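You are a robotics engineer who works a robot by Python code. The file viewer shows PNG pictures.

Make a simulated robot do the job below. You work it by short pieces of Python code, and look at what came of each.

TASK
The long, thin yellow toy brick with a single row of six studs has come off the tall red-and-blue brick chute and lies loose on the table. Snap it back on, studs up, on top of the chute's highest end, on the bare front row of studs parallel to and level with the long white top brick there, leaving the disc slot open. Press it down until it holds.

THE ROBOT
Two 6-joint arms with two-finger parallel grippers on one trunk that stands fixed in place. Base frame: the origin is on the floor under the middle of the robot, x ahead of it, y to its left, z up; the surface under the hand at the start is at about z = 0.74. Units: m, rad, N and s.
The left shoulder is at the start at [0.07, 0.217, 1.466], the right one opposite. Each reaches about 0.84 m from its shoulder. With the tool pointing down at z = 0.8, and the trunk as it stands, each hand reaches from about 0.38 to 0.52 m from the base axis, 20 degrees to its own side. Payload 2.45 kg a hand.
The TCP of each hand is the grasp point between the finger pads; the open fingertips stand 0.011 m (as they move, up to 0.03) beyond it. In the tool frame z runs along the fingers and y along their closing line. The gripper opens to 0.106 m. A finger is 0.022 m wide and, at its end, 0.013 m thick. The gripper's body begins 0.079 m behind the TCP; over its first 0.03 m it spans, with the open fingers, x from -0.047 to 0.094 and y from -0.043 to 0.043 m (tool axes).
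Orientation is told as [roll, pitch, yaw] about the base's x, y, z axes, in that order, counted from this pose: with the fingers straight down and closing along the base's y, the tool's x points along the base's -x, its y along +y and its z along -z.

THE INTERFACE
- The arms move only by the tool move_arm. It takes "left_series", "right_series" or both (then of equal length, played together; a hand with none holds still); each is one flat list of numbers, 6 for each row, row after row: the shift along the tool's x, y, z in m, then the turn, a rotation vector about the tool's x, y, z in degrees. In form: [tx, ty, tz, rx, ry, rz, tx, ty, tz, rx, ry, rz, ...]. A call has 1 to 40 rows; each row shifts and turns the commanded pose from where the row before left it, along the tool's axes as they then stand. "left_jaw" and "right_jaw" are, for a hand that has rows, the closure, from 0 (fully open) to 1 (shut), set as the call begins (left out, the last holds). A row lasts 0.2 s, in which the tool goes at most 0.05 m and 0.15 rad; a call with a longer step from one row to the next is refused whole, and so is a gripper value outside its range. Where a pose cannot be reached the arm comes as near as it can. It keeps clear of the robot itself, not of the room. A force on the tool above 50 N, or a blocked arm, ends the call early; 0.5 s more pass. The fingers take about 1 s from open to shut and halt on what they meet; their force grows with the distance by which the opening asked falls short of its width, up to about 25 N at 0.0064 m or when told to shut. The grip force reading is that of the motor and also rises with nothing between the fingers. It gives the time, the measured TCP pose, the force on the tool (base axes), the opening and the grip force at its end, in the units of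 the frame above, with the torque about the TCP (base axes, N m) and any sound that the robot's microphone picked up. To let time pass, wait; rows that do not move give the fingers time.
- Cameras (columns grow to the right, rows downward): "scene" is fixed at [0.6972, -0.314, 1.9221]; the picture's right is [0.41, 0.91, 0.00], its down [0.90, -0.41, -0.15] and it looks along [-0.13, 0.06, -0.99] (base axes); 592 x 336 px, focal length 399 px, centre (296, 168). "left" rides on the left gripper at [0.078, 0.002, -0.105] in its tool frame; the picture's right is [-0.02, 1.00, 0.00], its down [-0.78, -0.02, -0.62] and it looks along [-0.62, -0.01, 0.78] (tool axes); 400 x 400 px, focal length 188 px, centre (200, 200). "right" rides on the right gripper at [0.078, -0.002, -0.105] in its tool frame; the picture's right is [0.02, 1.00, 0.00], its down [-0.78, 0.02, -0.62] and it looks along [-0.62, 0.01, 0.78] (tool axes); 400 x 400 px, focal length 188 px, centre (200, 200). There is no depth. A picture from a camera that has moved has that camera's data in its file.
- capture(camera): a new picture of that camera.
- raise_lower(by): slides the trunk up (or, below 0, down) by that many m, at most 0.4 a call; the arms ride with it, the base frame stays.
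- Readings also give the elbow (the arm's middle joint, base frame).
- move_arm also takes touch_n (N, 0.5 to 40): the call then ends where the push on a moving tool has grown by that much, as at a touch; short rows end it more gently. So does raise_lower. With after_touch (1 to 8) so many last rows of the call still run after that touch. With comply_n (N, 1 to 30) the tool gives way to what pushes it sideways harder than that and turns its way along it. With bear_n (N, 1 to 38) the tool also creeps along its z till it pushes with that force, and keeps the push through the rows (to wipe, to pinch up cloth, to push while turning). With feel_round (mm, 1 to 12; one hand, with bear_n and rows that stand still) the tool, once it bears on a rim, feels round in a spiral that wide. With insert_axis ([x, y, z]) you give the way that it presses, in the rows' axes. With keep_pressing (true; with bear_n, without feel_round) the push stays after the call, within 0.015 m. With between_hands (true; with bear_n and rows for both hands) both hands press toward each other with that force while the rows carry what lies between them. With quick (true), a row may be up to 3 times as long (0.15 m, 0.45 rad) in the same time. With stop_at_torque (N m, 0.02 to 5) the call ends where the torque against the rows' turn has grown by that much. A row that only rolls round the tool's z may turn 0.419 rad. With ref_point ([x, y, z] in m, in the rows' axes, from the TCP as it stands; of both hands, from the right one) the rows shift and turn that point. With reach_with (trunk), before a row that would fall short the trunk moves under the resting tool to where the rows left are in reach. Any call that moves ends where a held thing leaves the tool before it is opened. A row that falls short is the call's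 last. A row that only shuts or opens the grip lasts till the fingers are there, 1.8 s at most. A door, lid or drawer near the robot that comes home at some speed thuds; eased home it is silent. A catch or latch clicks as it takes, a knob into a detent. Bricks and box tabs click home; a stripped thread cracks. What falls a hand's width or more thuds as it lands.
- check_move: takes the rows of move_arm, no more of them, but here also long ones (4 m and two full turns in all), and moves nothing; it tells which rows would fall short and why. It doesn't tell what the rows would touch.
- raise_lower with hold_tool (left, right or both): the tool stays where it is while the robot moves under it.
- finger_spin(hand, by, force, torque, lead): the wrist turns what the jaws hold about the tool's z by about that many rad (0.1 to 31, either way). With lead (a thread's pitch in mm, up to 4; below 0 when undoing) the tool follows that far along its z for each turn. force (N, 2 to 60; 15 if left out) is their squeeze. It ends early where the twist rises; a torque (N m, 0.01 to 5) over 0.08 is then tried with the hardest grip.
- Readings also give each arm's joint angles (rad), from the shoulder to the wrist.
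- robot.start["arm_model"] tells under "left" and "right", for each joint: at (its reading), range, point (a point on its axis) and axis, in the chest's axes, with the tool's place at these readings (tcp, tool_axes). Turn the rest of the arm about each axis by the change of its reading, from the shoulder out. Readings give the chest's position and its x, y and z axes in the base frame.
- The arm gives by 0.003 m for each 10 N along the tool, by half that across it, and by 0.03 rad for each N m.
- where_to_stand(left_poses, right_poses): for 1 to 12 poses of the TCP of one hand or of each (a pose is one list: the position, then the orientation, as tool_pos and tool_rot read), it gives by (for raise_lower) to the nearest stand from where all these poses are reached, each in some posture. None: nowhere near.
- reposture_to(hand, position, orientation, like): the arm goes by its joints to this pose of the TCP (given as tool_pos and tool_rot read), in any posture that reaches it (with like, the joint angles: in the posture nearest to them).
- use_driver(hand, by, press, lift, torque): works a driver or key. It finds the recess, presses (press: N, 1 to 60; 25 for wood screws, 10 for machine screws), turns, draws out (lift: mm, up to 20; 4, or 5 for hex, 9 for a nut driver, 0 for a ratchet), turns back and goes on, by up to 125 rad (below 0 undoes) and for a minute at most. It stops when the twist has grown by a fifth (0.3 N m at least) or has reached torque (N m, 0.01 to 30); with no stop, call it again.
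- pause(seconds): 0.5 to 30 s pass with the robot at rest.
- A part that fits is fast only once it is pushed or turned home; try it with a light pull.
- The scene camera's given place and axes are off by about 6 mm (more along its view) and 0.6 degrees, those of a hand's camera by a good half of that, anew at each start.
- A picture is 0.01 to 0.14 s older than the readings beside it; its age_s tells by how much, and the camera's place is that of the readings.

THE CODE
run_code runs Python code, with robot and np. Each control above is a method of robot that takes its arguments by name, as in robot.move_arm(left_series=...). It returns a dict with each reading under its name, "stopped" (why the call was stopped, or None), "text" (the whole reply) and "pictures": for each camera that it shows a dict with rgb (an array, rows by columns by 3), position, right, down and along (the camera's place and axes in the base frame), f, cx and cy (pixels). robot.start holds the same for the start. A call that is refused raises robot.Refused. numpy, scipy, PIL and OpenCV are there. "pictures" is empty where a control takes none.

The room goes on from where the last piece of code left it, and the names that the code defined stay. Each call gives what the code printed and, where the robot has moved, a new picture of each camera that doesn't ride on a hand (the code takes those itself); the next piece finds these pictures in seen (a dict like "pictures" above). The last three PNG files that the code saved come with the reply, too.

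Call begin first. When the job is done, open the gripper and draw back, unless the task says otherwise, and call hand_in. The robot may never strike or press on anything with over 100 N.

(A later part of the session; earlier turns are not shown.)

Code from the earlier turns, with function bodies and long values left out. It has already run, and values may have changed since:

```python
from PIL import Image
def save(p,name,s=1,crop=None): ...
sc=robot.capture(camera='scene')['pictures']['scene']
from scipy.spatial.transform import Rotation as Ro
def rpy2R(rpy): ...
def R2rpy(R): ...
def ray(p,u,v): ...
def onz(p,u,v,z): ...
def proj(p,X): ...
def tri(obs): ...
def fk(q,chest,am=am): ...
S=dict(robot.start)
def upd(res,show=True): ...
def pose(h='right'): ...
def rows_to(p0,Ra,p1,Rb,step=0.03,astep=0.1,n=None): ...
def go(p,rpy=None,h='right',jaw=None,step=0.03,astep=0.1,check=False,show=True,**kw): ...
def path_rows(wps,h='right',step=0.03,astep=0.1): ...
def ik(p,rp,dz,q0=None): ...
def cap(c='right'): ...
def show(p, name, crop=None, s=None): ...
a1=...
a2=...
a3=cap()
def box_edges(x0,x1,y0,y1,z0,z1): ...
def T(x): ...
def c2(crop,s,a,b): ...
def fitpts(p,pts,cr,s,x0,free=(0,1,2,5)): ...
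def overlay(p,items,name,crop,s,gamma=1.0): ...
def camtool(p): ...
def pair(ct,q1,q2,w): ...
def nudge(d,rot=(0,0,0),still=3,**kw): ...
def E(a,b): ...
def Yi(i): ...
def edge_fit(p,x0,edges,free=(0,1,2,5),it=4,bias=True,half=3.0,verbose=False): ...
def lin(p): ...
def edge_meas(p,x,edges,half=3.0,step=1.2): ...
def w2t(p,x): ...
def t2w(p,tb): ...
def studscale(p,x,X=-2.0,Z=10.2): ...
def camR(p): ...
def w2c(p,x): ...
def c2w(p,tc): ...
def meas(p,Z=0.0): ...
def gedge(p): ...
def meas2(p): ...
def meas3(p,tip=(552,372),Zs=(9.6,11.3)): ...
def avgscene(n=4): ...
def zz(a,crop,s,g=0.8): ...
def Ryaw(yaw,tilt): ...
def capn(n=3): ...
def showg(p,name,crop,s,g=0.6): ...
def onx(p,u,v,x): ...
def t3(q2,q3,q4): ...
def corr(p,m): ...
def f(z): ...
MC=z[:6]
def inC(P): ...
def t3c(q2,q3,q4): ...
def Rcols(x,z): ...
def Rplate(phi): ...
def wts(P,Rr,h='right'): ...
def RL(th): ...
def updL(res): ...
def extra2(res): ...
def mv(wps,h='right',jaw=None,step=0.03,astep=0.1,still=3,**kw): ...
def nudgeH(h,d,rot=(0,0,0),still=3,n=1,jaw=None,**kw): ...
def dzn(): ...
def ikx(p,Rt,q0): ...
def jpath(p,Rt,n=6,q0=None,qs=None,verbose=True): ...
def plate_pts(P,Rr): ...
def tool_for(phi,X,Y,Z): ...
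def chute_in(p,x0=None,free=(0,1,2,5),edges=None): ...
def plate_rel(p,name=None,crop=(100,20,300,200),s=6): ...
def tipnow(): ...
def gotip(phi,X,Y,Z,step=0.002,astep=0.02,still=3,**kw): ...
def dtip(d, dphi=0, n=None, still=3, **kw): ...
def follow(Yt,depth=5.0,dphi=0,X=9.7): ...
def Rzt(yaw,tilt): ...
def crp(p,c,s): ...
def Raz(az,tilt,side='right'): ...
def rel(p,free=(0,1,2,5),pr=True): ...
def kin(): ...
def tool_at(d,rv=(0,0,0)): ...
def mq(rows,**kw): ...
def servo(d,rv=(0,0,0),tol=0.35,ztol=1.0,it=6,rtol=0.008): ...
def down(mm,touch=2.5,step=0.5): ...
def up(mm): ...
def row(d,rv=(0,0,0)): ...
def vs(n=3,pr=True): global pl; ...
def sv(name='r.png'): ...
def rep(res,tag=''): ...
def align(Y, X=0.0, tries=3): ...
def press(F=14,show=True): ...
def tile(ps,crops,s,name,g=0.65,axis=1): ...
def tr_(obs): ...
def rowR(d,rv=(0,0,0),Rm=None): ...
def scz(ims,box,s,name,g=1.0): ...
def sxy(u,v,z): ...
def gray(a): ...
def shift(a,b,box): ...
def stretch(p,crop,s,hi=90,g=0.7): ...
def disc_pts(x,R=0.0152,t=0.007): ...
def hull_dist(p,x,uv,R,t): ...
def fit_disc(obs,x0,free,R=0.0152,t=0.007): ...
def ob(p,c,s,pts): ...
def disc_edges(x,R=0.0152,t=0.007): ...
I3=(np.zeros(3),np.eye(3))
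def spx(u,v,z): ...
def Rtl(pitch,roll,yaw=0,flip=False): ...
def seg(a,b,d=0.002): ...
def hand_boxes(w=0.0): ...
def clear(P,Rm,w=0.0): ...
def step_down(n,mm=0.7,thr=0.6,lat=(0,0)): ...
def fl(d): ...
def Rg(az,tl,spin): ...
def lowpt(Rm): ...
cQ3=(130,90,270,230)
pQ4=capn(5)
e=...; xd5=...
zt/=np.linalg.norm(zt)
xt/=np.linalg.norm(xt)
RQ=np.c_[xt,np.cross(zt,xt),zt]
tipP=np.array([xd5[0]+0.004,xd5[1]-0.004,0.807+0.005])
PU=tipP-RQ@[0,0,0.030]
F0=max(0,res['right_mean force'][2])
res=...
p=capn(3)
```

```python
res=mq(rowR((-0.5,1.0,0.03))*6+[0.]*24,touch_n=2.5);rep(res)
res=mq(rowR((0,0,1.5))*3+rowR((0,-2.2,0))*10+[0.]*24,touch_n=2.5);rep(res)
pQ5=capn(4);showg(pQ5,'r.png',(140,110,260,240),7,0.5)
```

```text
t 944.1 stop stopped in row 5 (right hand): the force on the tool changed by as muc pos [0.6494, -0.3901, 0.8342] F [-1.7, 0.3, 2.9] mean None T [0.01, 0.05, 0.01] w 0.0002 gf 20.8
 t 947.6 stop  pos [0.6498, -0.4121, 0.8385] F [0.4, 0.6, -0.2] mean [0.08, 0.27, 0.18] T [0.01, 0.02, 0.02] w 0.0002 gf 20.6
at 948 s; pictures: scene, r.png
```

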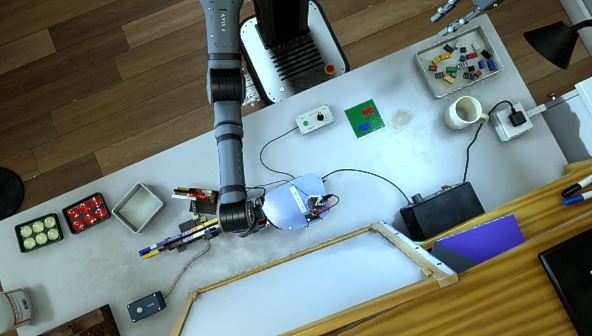

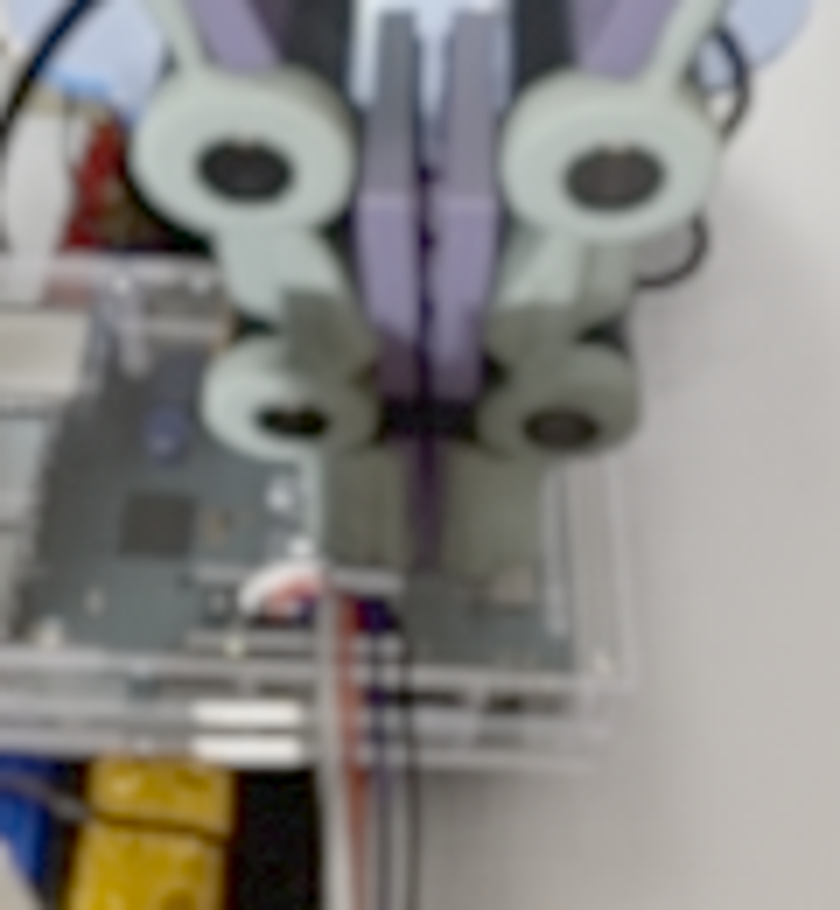

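```python
res=mq(rowR((0,-1.0,-0.8))*2+rowR((0,0,-0.8))*4+[0.]*30,touch_n=2.0);rep(res)
F0=max(0,res['right_mean force'][2])
for i in range(8):
    res=mq(rowR((0,0,-0.7))+[0.]*30);Fm=res['right_mean force'];print('  ',res['right_tool_pos'],Fm)
    if Fm[2]>F0+0.8: break
p=capn(3);showg(p,'r.png',(140,110,260,240),7,0.5)
```

```text
t 950.0 stop  pos [0.6514, -0.414, 0.8346] F [0.8, 0.2, 0.3] mean [-0.27, -0.33, 0.38] T [0.04, 0.01, 0.01] w 0.0002 gf 21.0
   [0.6514, -0.414, 0.8346] [-0.03, 0.3, 0.18]
   [0.6514, -0.414, 0.8346] [-0.09, 0.2, -0.01]
   [0.6495, -0.4145, 0.8321] [0.89, 0.0, 0.86]
   [0.6502, -0.4124, 0.8315] [0.03, 0.09, 0.91]
   [0.6503, -0.4124, 0.8315] [-0.37, -0.09, 0.68]
   [0.65, -0.4143, 0.83] [-0.06, 0.42, 1.56]
at 958 s; pictures: scene, r.png
```

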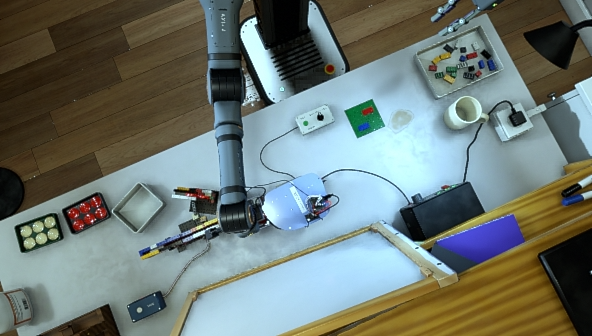

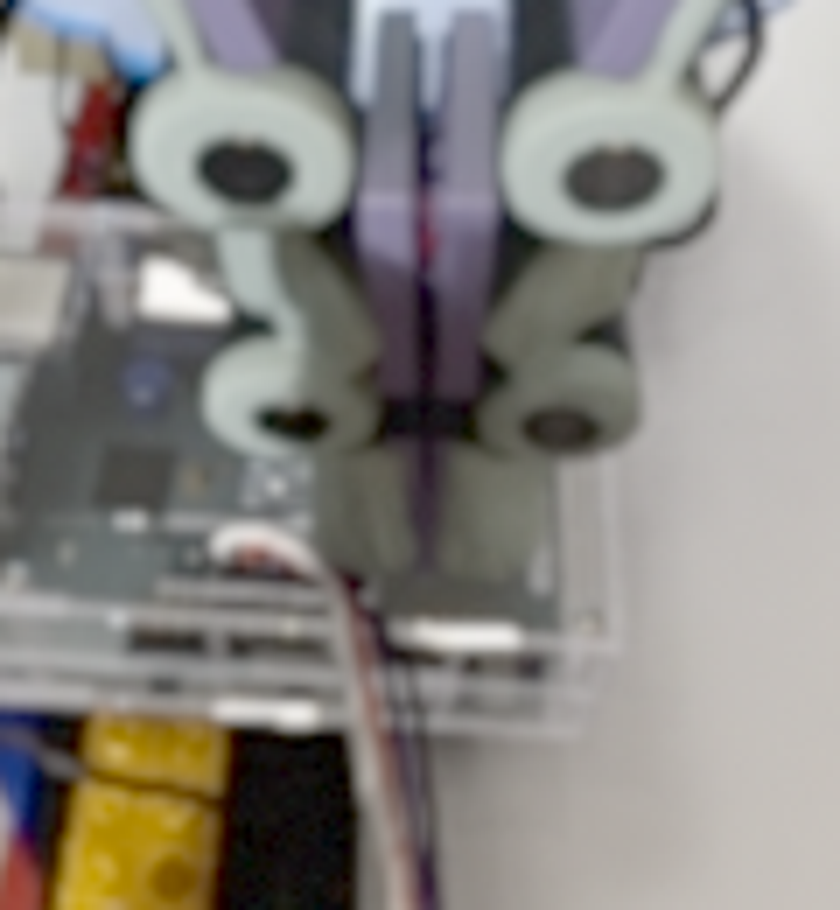

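```python
for i in range(3):
    res=mq(rowR((0,1.0,0.0))*6+[0.]*24,touch_n=2.8);rep(res)
    if res['stopped']: break
res=mq(rowR((0,-1.5,0.5))*4+rowR((0,-0.3,2.5))*8+[0.]*24);rep(res)
res=mq([0.]*24,right_jaw=0.55)
pQ6=capn(5);showg(pQ6,'r.png',(130,100,270,240),7,0.5)
```

```text
t 960.0 stop  pos [0.6517, -0.4076, 0.8288] F [1.1, -0.2, -0.5] mean [0.07, 0.26, -0.14] T [0.0, 0.01, 0.01] w 0.0002 gf 21.0
 t 962.2 stop  pos [0.6512, -0.4021, 0.829] F [-0.3, -0.2, 0.3] mean [0.26, 0.1, -0.08] T [-0.02, -0.04, -0.02] w 0.0002 gf 21.0
 t 964.4 stop  pos [0.6502, -0.3955, 0.83] F [-0.5, -0.1, -0.4] mean [0.17, -0.28, -0.24] T [-0.02, -0.01, -0.01] w 0.0002 gf 20.5
 t 967.7 stop  pos [0.6505, -0.4046, 0.8531] F [-0.5, 0.3, 0.4] mean [-0.08, 0.06, 0.21] T [-0.04, 0.0, -0.01] w 0.0002 gf 19.8
at 969 s; pictures: scene, r.png
```

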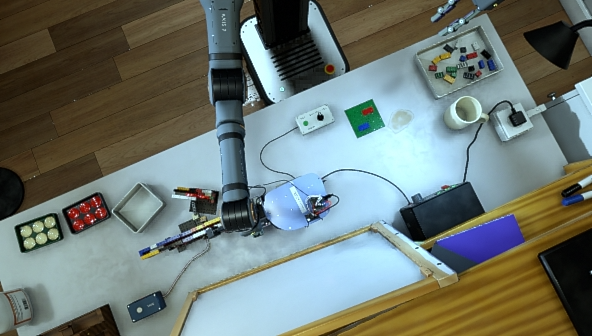

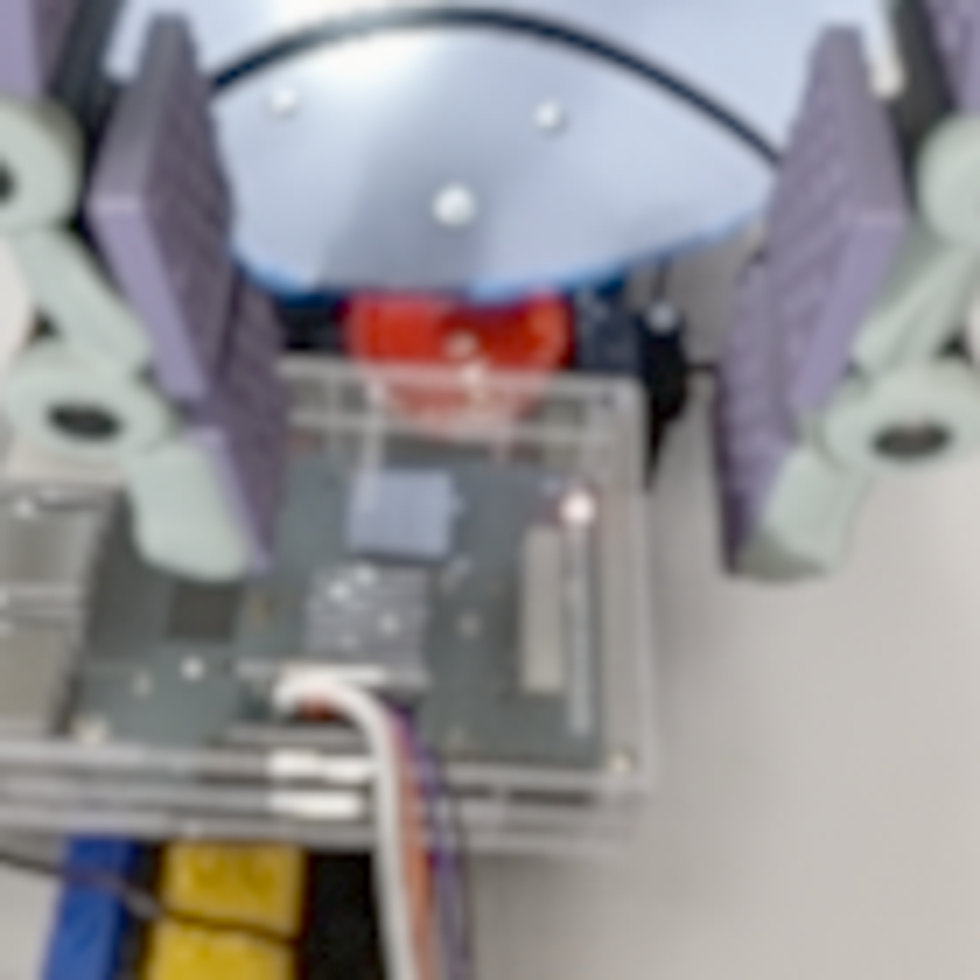

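```python
print(a3.get('tp'),a3.get('tr'),a2.get('tp'),a2.get('tr'),a1.get('tp'),a1.get('tr'))
res=mv([(np.array([0.645,-0.405,0.93]),RQ)],step=0.015,touch_n=3)
res=upd(robot.raise_lower(by=0.12))
print(dzn())
w=jpath(np.array([0.585,-0.47,0.99]),rpy2R([0,-0.3,0]))
res=mv(w,jaw=0.0)
res=mv([(np.array([0.598,-0.50,0.945]),rpy2R([0,-0.3,0]))],step=0.015,touch_n=3)
pR=capn(6)
ims=[]
for p_,c in ((a3,(270,95,335,165)),(pR,(270,95,335,165))):
    showg(p_,'/tmp/t.png',c,10,0.55);ims.append(np.array(Image.open('/tmp/t.png')))
Image.fromarray(np.concatenate(ims,1)).save('r.png')
```

```text
[ 0.6017 -0.4982  0.9376] [ 0.    -0.299  0.001] [ 0.5275 -0.4603  0.9809] [-0.003 -0.3    0.002] [ 0.4006 -0.3969  0.9024] [-0.001 -0.3    0.001]
t 973.1 stop None pos [0.6468, -0.4034, 0.9284] rot [-0.068, -0.03, 1.546] F [0.2, 0.2, 0.4] T [-0.02, 0.01, 0.03] w 0.0476 gf 0.0 {}
t 975.2 stop None pos [0.6474, -0.403, 1.0486] rot [-0.068, -0.03, 1.548] F [0.1, 0.8, 0.1] T [0.02, 0.0, -0.02] w 0.0476 gf 0.1 {}
-0.24839999999999995
q [ 0.67  0.72  0.    1.38  0.68 -1.79 -0.13] err 0.0 [[0.639, -0.421, 1.036], [0.631, -0.438, 1.022], [0.621, -0.452, 1.011], [0.61, -0.462, 1.002], [0.598, -0.469, 0.996], [0.585, -0.47, 0.99]]
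t 979.5 stop None pos [0.5834, -0.4712, 0.9889] rot [0.001, -0.298, -0.006] F [0.3, 0.2, -0.4] T [0.02, 0.02, -0.03] w 0.1063 gf 0.0 {}
t 982.5 stop None pos [0.5998, -0.4997, 0.9459] rot [0.001, -0.298, -0.004] F [0.2, -0.6, 0.2] T [-0.02, 0.0, -0.03] w 0.1063 gf 0.1 {}
at 983 s; pictures: scene, t.png, r.png
```

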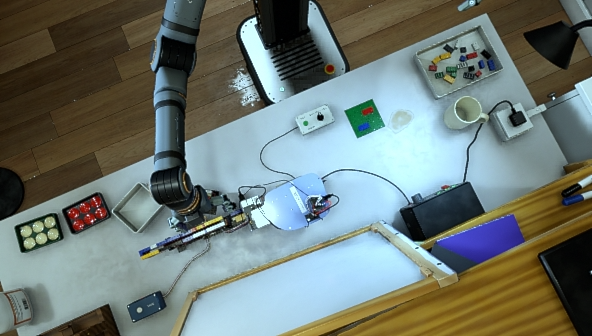

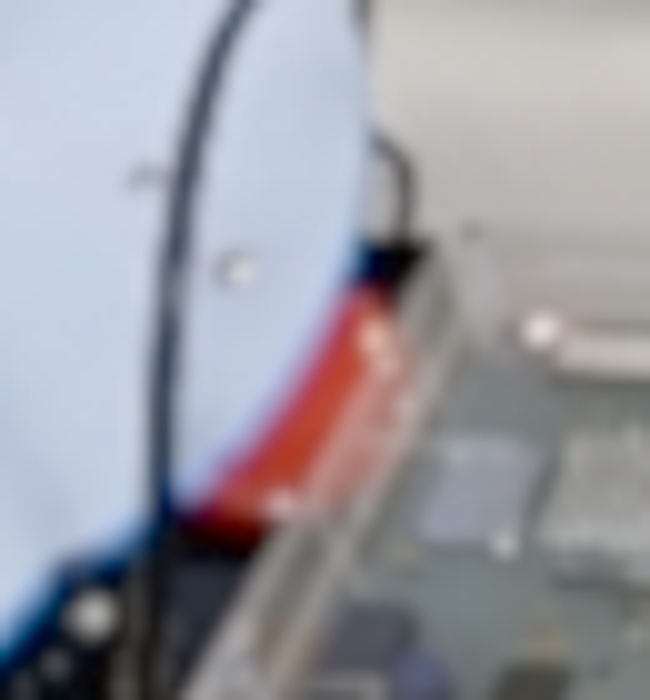

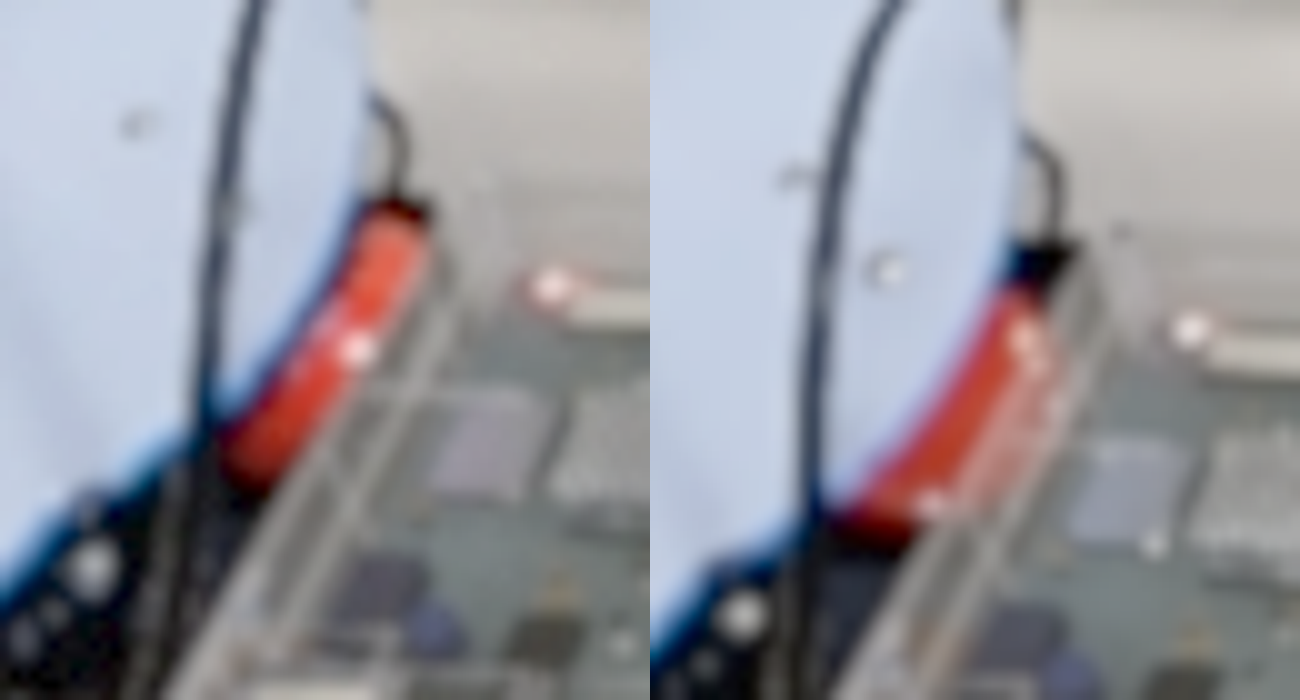

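```python
o1_=ob(pQ6,(130,100,270,240),7,[(348,320),(356,360),(385,410),(440,438),(490,433),(545,395),(572,335),(571,305)])
o2_=ob(pR,(270,95,335,165),10,[(368,283),(397,322),(413,400),(382,470),(300,526),(240,542),(188,526)])
for el in (0.8,1.2,1.57,1.9,2.3):
    x,e=fit_disc([o1_,o2_],[0.649,-0.357,0.785,0,el],(0,1,2,4),0.016,0.0065);print(el,np.round(x,4),round(e,2))
oB2=[ob(a3,(270,95,335,165),10,[(372,208),(405,208),(425,235),(220,448),(235,480),(265,485),(395,310),(330,415)]),ob(a2,(205,105,275,175),10,[(255,155),(272,185),(265,220),(160,320),(185,338),(212,322)]),ob(a1,(165,185,225,245),11,[(165,185),(185,205),(178,235),(72,290),(90,320),(118,322)])]
for el in (0.2,0.6,1.0,1.3):
    x,e=fit_disc(oB2,[0.65,-0.36,0.793,0,el],range(5),0.016,0.0065);print('before',el,np.round(x,4),round(e,2))
    if el==0.6: xdb=x
xdf=fit_disc([o1_,o2_],[0.649,-0.357,0.785,0,1.57],(0,1,2,4),0.016,0.0065)[0]
ims=[]
for p_,c,x in ((a3,(280,105,330,155),xdb),(a2,(235,125,285,175),xdb),(a1,(190,200,240,250),xdb)):
    overlay(corr(p_,MC),[(I3,disc_edges(x,0.016,0.0065),(0,255,0))],'/tmp/t.png',c,10,0.6);ims.append(np.array(Image.open('/tmp/t.png')))
Image.fromarray(np.concatenate(ims,1)).save('r0.png')
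ims=[]
for p_,c,x in ((pR,(280,100,330,150),xdf),(pQ6,(180,170,230,220),xdf)):
    overlay(corr(p_,MC),[(I3,disc_edges(x,0.016,0.0065),(0,255,0))],'/tmp/t.png',c,12,0.6);ims.append(np.array(Image.open('/tmp/t.png')))
Image.fromarray(np.concatenate(ims,1)).save('r.png')
```

```text
0.8 [ 0.6494 -0.3533  0.7903  0.      1.8407] 0.99
1.2 [ 0.6494 -0.3533  0.7903  0.      1.8407] 0.99
1.57 [ 0.6494 -0.3533  0.7903  0.      1.8407] 0.99
1.9 [ 0.6494 -0.3533  0.7903  0.      1.8407] 0.99
2.3 [ 0.6494 -0.3533  0.7903  0.      1.8407] 0.99
before 0.2 [ 0.647  -0.3635  0.799  -0.2222  0.3111] 1.26
before 0.6 [ 0.6488 -0.362   0.7962  0.0486  0.6779] 1.05
before 1.0 [ 0.6488 -0.3623  0.7961  0.0227  0.6681] 1.05
before 1.3 [ 0.6488 -0.362   0.7962  0.0484  0.678 ] 1.05
at 983 s; pictures: r0.png, t.png, r.png
```

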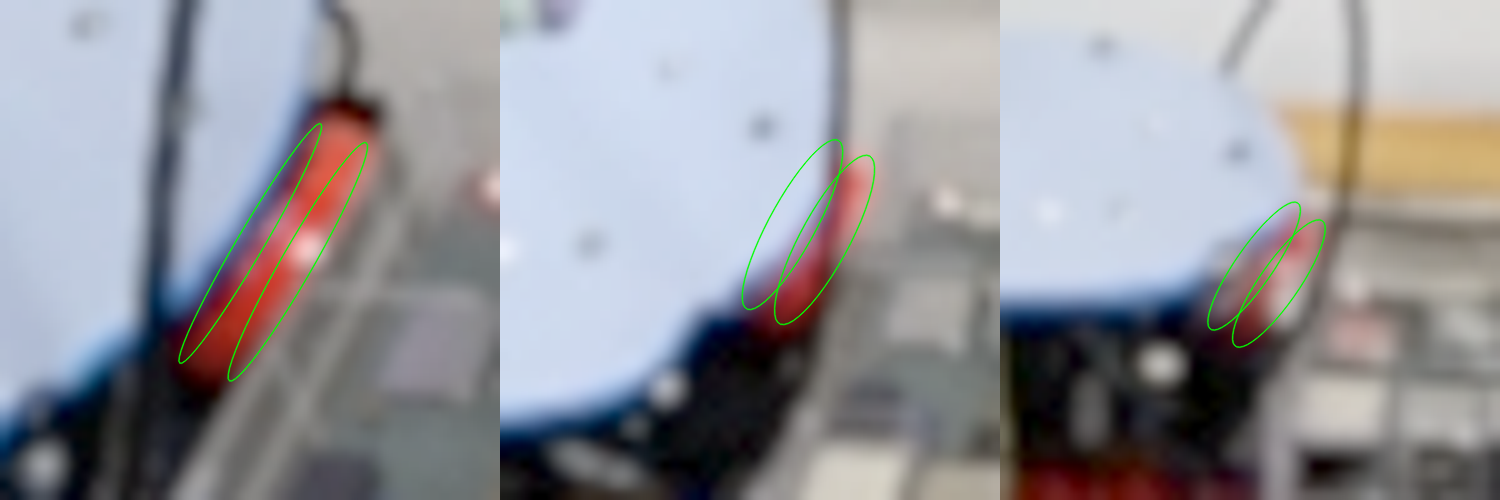

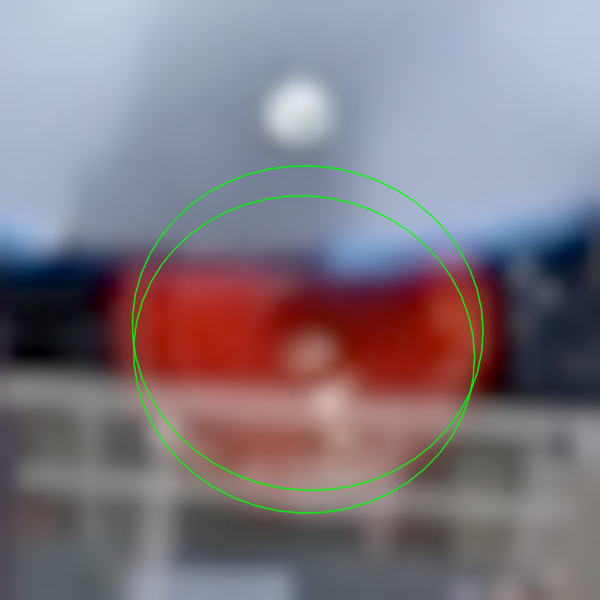

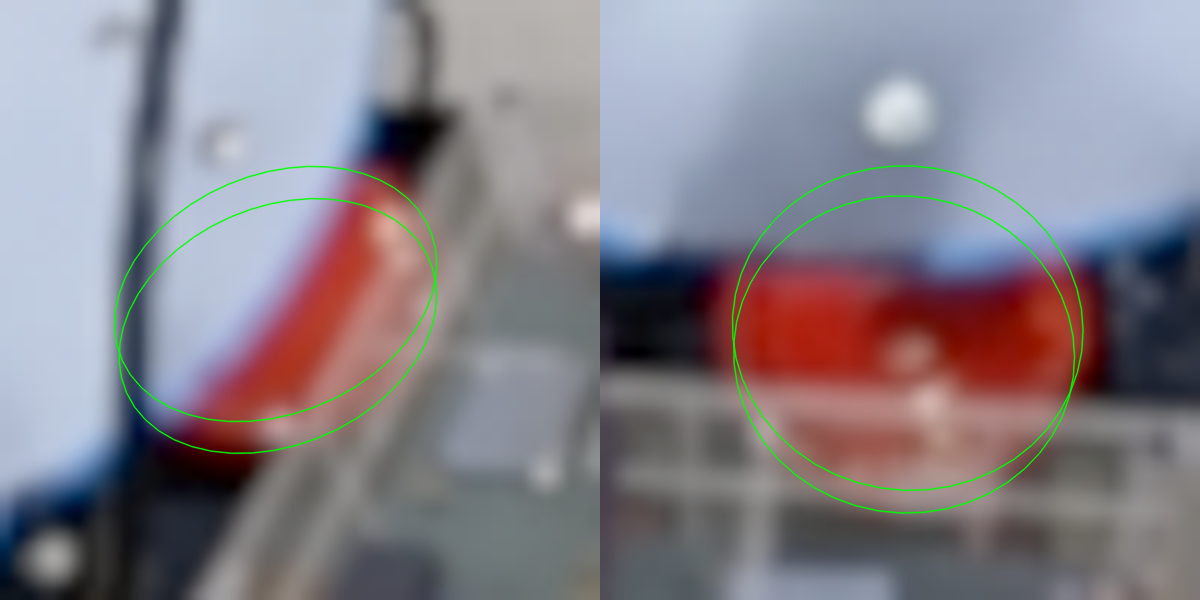

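```python
res=mv([(np.array([0.55,-0.50,0.99]),rpy2R([0,-0.3,0]))])
s12=avgscene(4);scz([sc['rgb'],s12],(95,170,225,295),6,'r1.png')
for dz in (-0.15,-0.2,-0.25,-0.3):
    print('dz',dz)
    for x_,t_ in ((0.39,0.35),(0.45,0.5),(0.51,0.65),(0.572,0.85)):
        R_=rpy2R([0,-t_,0]);P=np.array([x_,-0.715,0.762])-R_[:,2]*0.024
        print('   ',x_,ik(P,R_,dz,[0.3,0.9,0,1.0,1.0,-1.2,-0.3]))
print(S['right_joint angles'])
```

```text
t 983.8 stop None pos [0.5485, -0.4988, 0.9906] rot [-0.003, -0.299, 0.006] F [0.0, 0.3, -0.2] T [0.02, 0.01, 0.0] w 0.1063 gf 0.0 {}
dz -0.15
    0.39 (array([ 0.47,  0.88,  0.  ,  0.19,  1.27, -0.89, -1.24]), 0.0145, array([ 0.18, -0.45,  1.16]))
    0.45 (array([ 0.5 ,  0.84,  0.  ,  0.19,  1.38, -0.77, -1.3 ]), 0.0291, array([ 0.19, -0.44,  1.16]))
    0.51 (array([ 0.54,  0.79,  0.  ,  0.19,  1.51, -0.65, -1.39]), 0.0484, array([ 0.2 , -0.43,  1.15]))
    0.572 (array([ 0.56,  0.73,  0.  ,  0.19,  1.74, -0.54, -1.57]), 0.0742, array([ 0.21, -0.42,  1.14]))
dz -0.2
    0.39 (array([ 0.31,  0.98,  0.  ,  0.45,  1.33, -1.02, -1.07]), 0.0, array([ 0.15, -0.46,  1.12]))
    0.45 (array([ 0.57,  0.9 ,  0.  ,  0.19,  1.33, -0.9 , -1.27]), 0.0096, array([ 0.19, -0.45,  1.13]))
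    0.51 (array([ 0.6 ,  0.85,  0.  ,  0.19,  1.45, -0.77, -1.35]), 0.0272, array([ 0.21, -0.44,  1.12]))
    0.572 (array([ 0.62,  0.78,  0.  ,  0.19,  1.68, -0.63, -1.51]), 0.0511, array([ 0.22, -0.43,  1.11]))
dz -0.25
    0.39 (array([ 0.02,  1.13,  0.  ,  0.77,  1.51, -1.04, -0.86]), 0.0, array([ 0.1 , -0.49,  1.09]))
    0.45 (array([ 0.35,  1.  ,  0.  ,  0.53,  1.41, -1.01, -1.04]), 0.0, array([ 0.15, -0.47,  1.08]))
    0.51 (array([ 0.68,  0.9 ,  0.  ,  0.19,  1.38, -0.89, -1.3 ]), 0.0095, array([ 0.21, -0.45,  1.09]))
    0.572 (array([ 0.68,  0.84,  0.  ,  0.19,  1.61, -0.73, -1.45]), 0.0311, array([ 0.22, -0.44,  1.08]))
dz -0.3
    0.39 (array([-0.23,  1.34,  0.  ,  0.94,  1.77, -0.98, -0.76]), 0.0, array([ 0.08, -0.51,  1.09]))
    0.45 (array([ 0.14,  1.14,  0.  ,  0.78,  1.54, -1.02, -0.86]), 0.0, array([ 0.12, -0.49,  1.05]))
    0.51 (array([ 0.52,  0.99,  0.  ,  0.48,  1.41, -0.99, -1.08]), 0.0, array([ 0.18, -0.46,  1.04]))
    0.572 (array([ 0.76,  0.88,  0.  ,  0.19,  1.52, -0.84, -1.39]), 0.0144, array([ 0.22, -0.45,  1.05]))
[0.525, 0.908, 0.0, 1.473, 0.892, -1.733, -0.084]
at 984 s; pictures: scene, r1.png
```

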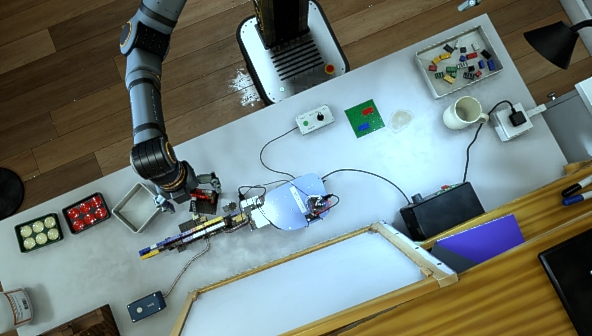

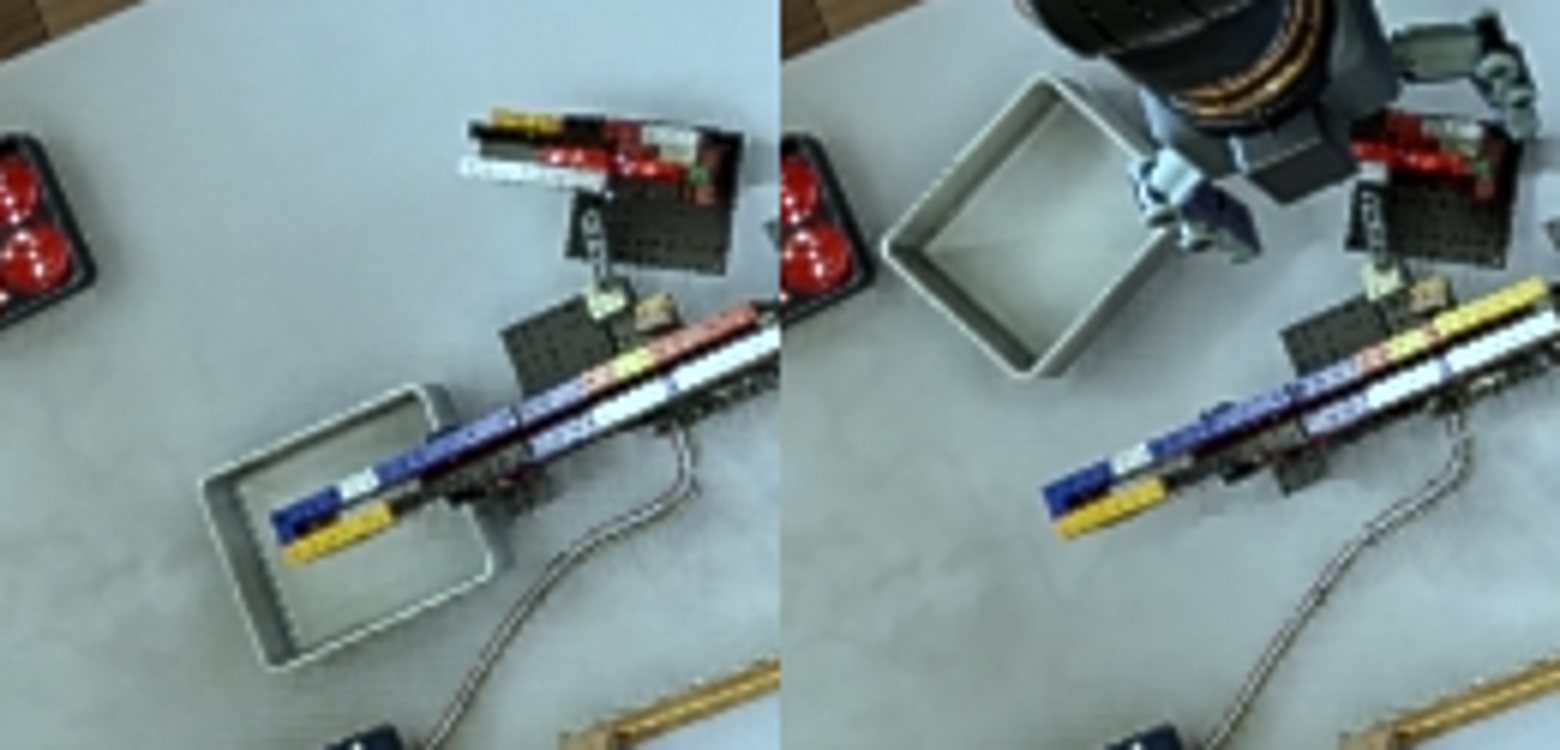

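```python
import inspect
print(pose('right'),pose('left'))
```

```text
(array([ 0.5485, -0.4988,  0.9906]), array([[-0.9556, -0.0051,  0.2946],
       [-0.0057,  1.    , -0.0012],
       [-0.2946, -0.0029, -0.9556]])) (array([0.4015, 0.2392, 1.1307]), array([[ 0.0002, -1.    , -0.0059],
       [-0.8179,  0.0032, -0.5753],
       [ 0.5753,  0.0049, -0.8179]]))
at 984 s; pictures: none, as the robot has not moved
```

```python
now=avgscene(4)
scz([sc['rgb'],now],(70,140,260,320),3,'a.png',0.8)
Image.fromarray(now.astype('uint8')).resize((1184,672),Image.BICUBIC).save('b.png')
Image.fromarray(np.asarray(sc['rgb']).astype('uint8')).resize((1184,672),Image.BICUBIC).save('c.png')
print(dzn())
```

```text
-0.24659999999999993
at 984 s; pictures: a.png, b.png, c.png
```

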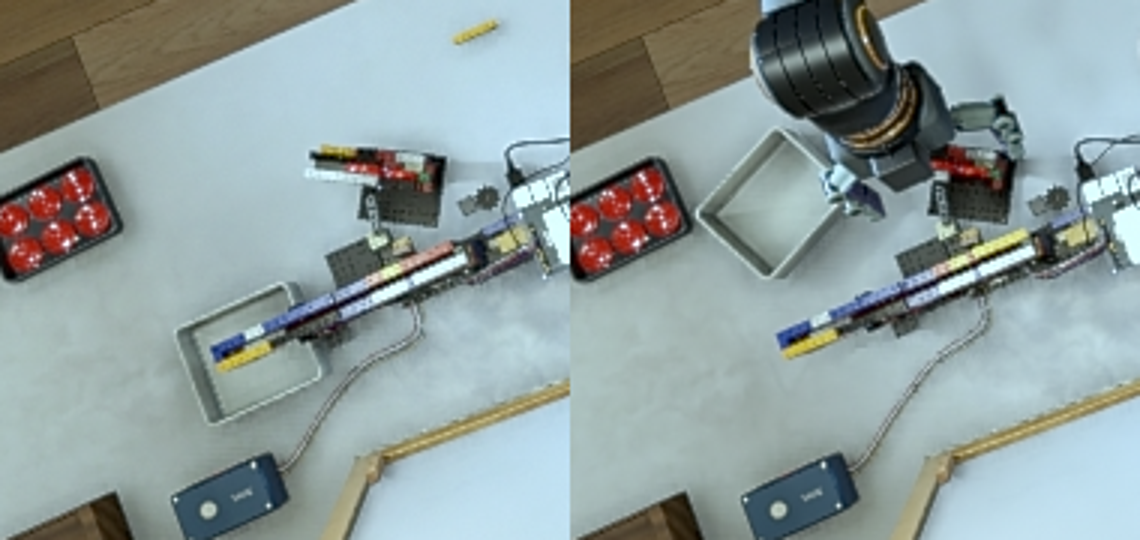

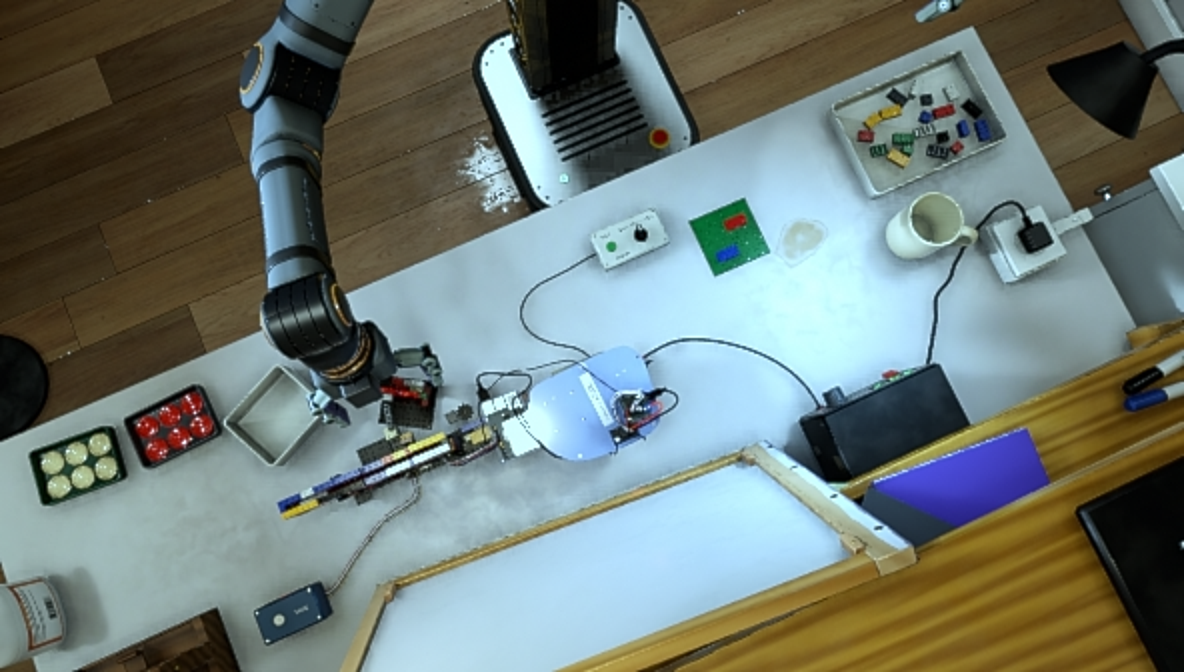

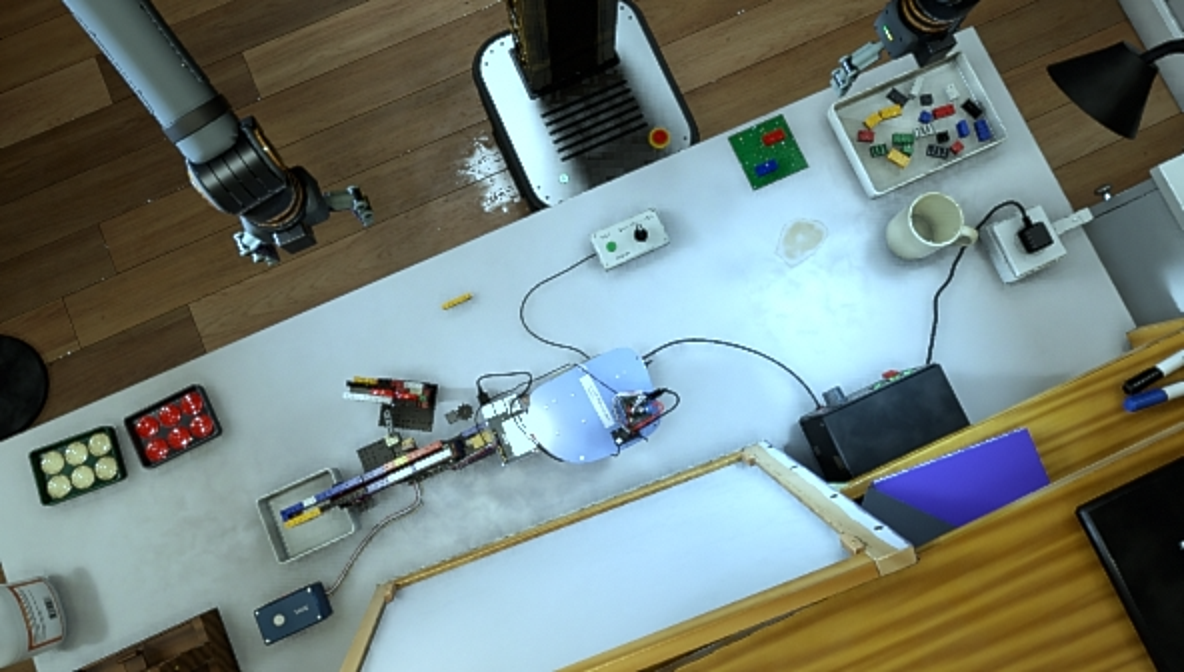

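```python
Rt=rpy2R([0,-0.35,0])
for p in [(0.385,-0.722,0.87),(0.385,-0.722,0.775)]:
    print(ik(np.array(p),Rt,dzn(),S['right_joint angles']))
r=mv([(np.array([0.47,-0.60,0.99]),Rt),(np.array([0.385,-0.722,0.87]),Rt)],jaw=0.48)
print(S['right_joint angles'],dzn())
p=capn(2);showg(p,'a.png',(0,0,400,400),2,0.8)
```

```text
(array([-0.32,  1.45,  0.  ,  0.95,  1.92, -0.98, -0.77]), 0.0, array([ 0.09, -0.51,  1.18]))
(array([ 0.19,  1.06,  0.  ,  0.61,  1.4 , -1.07, -0.96]), 0.0, array([ 0.13, -0.48,  1.08]))
NOT MOVED: right hand would fall short: row 4, 5, 6, 7, 8, 9, 10, 11, 12 (row 4: the arm can't take that pose from this posture; short by 0.008 m and 0.0 rad; another posture of the arm reaches the last pose; with reach_with the robot looks for a place from which the rows are in reach)
[0.525, 0.908, 0.0, 1.473, 0.892, -1.733, -0.084] -0.24659999999999993
at 984 s; pictures: scene, a.png
```

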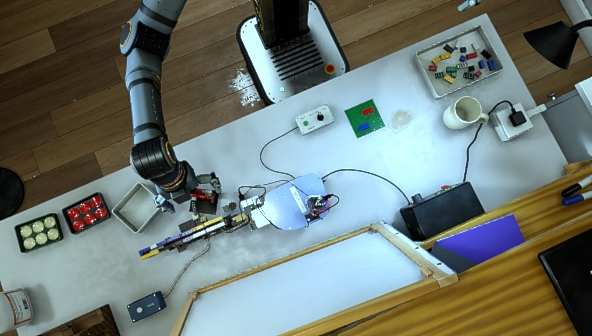

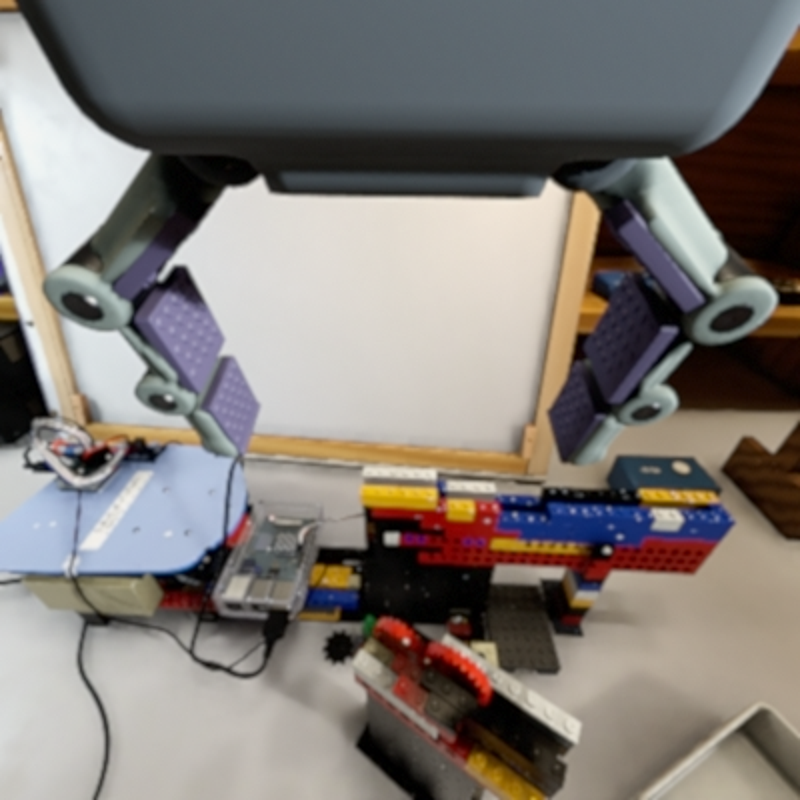

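```python
Rt=rpy2R([0,-0.35,0])
w=jpath((0.385,-0.722,0.85),Rt,n=8)
for P,Rm in w: print(np.round(P,3),np.round(Ro.from_matrix(Rm).as_rotvec(),2),clear(P,Rm,0.06))
rows=path_rows(w,'right',0.03,0.1)
print(robot.check_move(right_series=rows)['text'])
```

```text
q [-0.14  1.32  0.    0.89  1.72 -1.04 -0.79] err 0.0 [[0.533, -0.515, 0.959], [0.515, -0.536, 0.927], [0.496, -0.559, 0.9], [0.475, -0.585, 0.879], [0.453, -0.615, 0.862], [0.43, -0.647, 0.852], [0.408, -0.683, 0.848], [0.385, -0.722, 0.85]]
[ 0.533 -0.515  0.959] [-0.06  2.86  0.07] {'plate': np.float64(167.3), 'case': np.float64(148.1), 'tower': np.float64(67.5), 'board': np.float64(257.3), 'black': np.float64(212.9)}
[ 0.515 -0.536  0.927] [-0.09  2.88  0.13] {'plate': np.float64(170.6), 'case': np.float64(134.1), 'tower': np.float64(72.9), 'board': np.float64(265.4), 'black': np.float64(219.2)}
[ 0.496 -0.559  0.9  ] [-0.1   2.88  0.17] {'plate': np.float64(187.7), 'case': np.float64(137.0), 'tower': np.float64(93.9), 'board': np.float64(278.0), 'black': np.float64(236.8)}
[ 0.475 -0.585  0.879] [-0.1   2.87  0.2 ] {'plate': np.float64(213.6), 'case': np.float64(155.4), 'tower': np.float64(116.8), 'board': np.float64(294.1), 'black': np.float64(263.1)}
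[ 0.453 -0.615  0.862] [-0.08  2.85  0.19] {'plate': np.float64(246.3), 'case': np.float64(184.7), 'tower': np.float64(142.6), 'board': np.float64(313.8), 'black': np.float64(294.7)}
[ 0.43  -0.647  0.852] [-0.05  2.83  0.16] {'plate': np.float64(284.3), 'case': np.float64(219.7), 'tower': np.float64(173.1), 'board': np.float64(339.2), 'black': np.float64(331.1)}
[ 0.408 -0.683  0.848] [-0.03  2.81  0.09] {'plate': np.float64(325.9), 'case': np.float64(259.8), 'tower': np.float64(208.1), 'board': np.float64(369.7), 'black': np.float64(371.3)}
[ 0.385 -0.722  0.85 ] [0.   2.79 0.  ] {'plate': np.float64(370.4), 'case': np.float64(303.7), 'tower': np.float64(247.0), 'board': np.float64(404.6), 'black': np.float64(414.7)}
every row is in reach
at 984 s; pictures: scene
```

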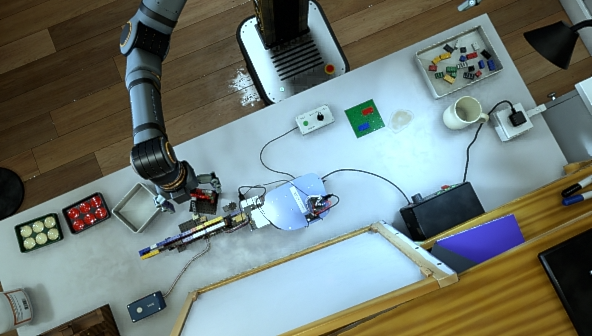

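```python
res=robot.raise_lower(by=0.12,hold_tool='right');upd(res);print(dzn(),S['right_joint angles'])
r=mv([(np.array([0.47,-0.60,0.98]),Rt),(np.array([0.385,-0.722,0.96]),Rt)],jaw=0.48)
print(dzn(),S['right_joint angles'])
```

```text
t 986.5 stop None pos [0.5481, -0.5013, 0.9902] rot [-0.001, -0.299, 0.006] F [0.5, 0.0, -0.4] T [0.01, 0.01, -0.02] w 0.1063 gf 0.0 {}
-0.12919999999999998 [0.351, 0.813, 0.0, 1.372, 0.817, -1.484, -0.15]
t 990.1 stop None pos [0.386, -0.7202, 0.9603] rot [-0.001, -0.348, 0.004] F [0.4, 0.1, -0.3] T [-0.03, 0.04, 0.02] w 0.0552 gf 0.1 {}
-0.13049999999999984 [-0.211, 1.344, 0.0, 0.929, 1.772, -0.998, -0.773]
at 990 s; pictures: scene
```

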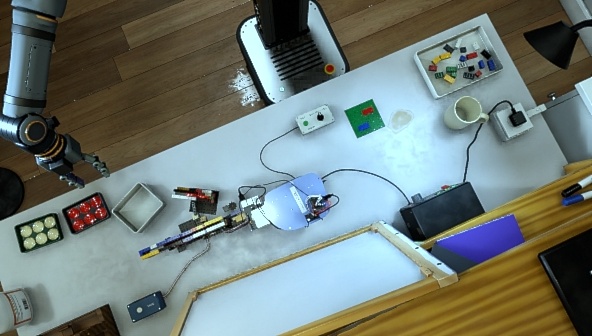

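```python
pA=capn(2)
res=robot.raise_lower(by=-0.11);upd(res);print(dzn(),S['right_joint angles'],S['left_tool_pos'])
pB=capn(2);showg(pA,'a.png',(0,0,400,400),2,0.8);showg(pB,'b.png',(0,0,400,400),2,0.8)
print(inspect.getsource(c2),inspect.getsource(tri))
```

```text
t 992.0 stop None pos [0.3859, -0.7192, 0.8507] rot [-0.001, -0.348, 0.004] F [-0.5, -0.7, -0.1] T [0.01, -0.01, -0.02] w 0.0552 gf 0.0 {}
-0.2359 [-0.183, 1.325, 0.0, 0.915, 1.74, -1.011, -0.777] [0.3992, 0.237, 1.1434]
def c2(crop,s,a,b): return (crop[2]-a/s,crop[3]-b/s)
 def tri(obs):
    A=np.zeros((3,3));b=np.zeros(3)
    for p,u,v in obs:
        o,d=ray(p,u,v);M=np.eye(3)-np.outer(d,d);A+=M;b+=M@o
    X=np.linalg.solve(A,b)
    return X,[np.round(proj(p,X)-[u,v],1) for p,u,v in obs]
at 992 s; pictures: scene, a.png, b.png
```

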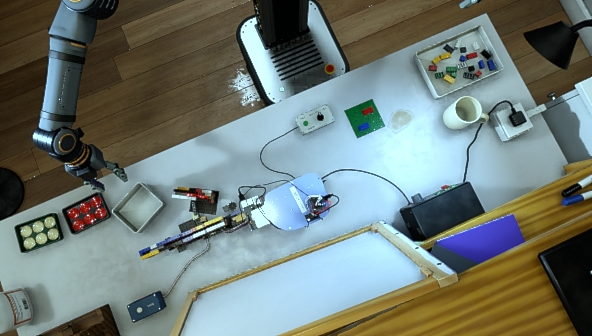

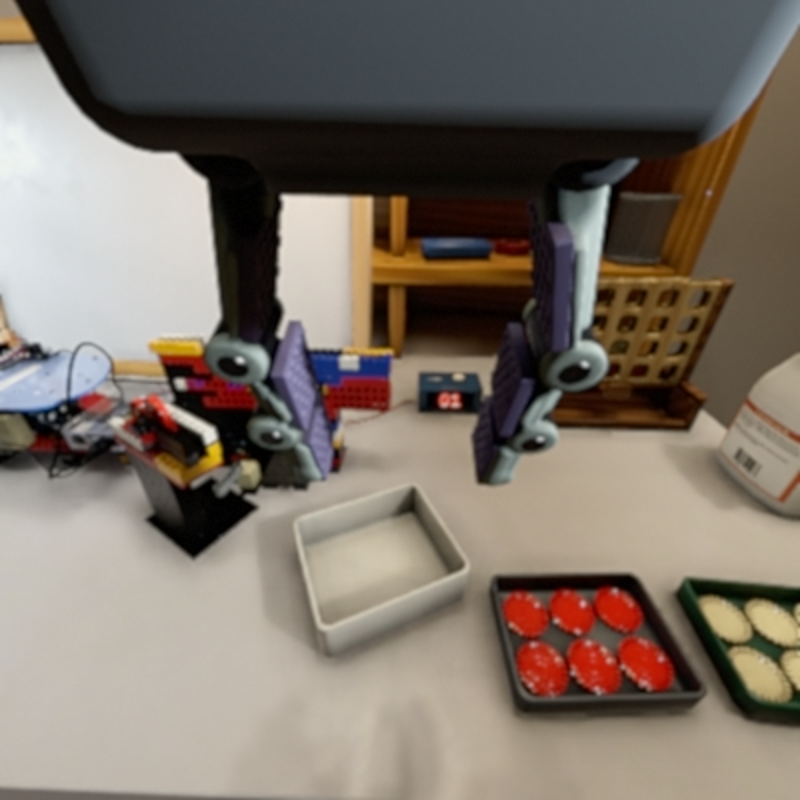

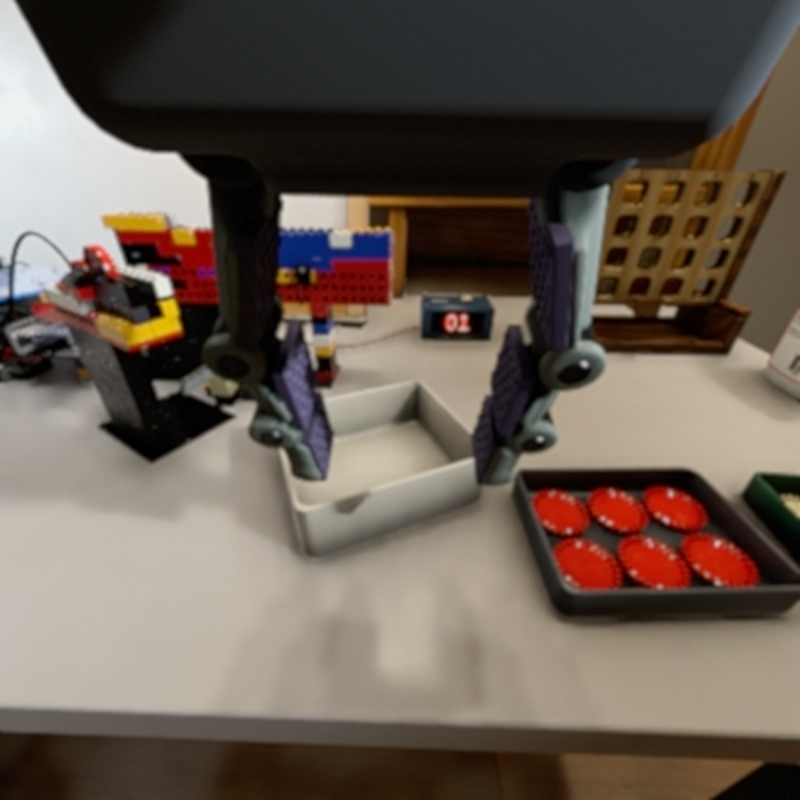

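```python
C0=(0,0,400,400)
def cc(a,b): return c2(C0,2,a,b)
print('NL',tri([(pA,*cc(321,630)),(pB,*cc(299,507))]))
print('FR',tri([(pA,*cc(415,485)),(pB,*cc(418,383))]))
for n,(a,b) in dict(NL=(321,630),NR=(468,566),FR=(415,485),FL=(295,522)).items(): print(n,np.round(onz(pA,*cc(a,b),0.779),4))
print('red FL',tri([(pA,*cc(492,577)),(pB,*cc(517,472))]),'red NL',tri([(pA,*cc(518,700)),(pB,*cc(560,592))]))
print('leg foot',onz(pB,*cc(333,385),0.7415), onz(pA,*cc(339,471),0.7415))
print('chute end bottom',tri([(pA,*cc(388,408)),(pB,*cc(389,303))]))
```

```text
NL (array([ 0.4008, -0.6724,  0.7841]), [array([-0.3,  0.1]), array([ 0.4, -0.1])])
FR (array([ 0.5356, -0.7322,  0.7786]), [array([ 0.2, -0. ]), array([-0.2, -0. ])])
NL [ 0.4033 -0.671   0.779 ]
NR [ 0.4519 -0.7713  0.779 ]
FR [ 0.5351 -0.7326  0.779 ]
FL [ 0.4885 -0.6319  0.779 ]
red FL (array([ 0.4556, -0.7929,  0.7604]), [array([-0.3, -0.1]), array([0.5, 0.1])]) red NL (array([ 0.375 , -0.7925,  0.7632]), [array([-0. , -0.1]), array([0.1, 0.1])])
leg foot [ 0.5953 -0.6509  0.7415] [ 0.5929 -0.6489  0.7415]
chute end bottom (array([ 0.6005, -0.7051,  0.8221]), [array([-0.4, -0. ]), array([0.5, 0. ])])
at 992 s; pictures: none, as the robot has not moved
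```

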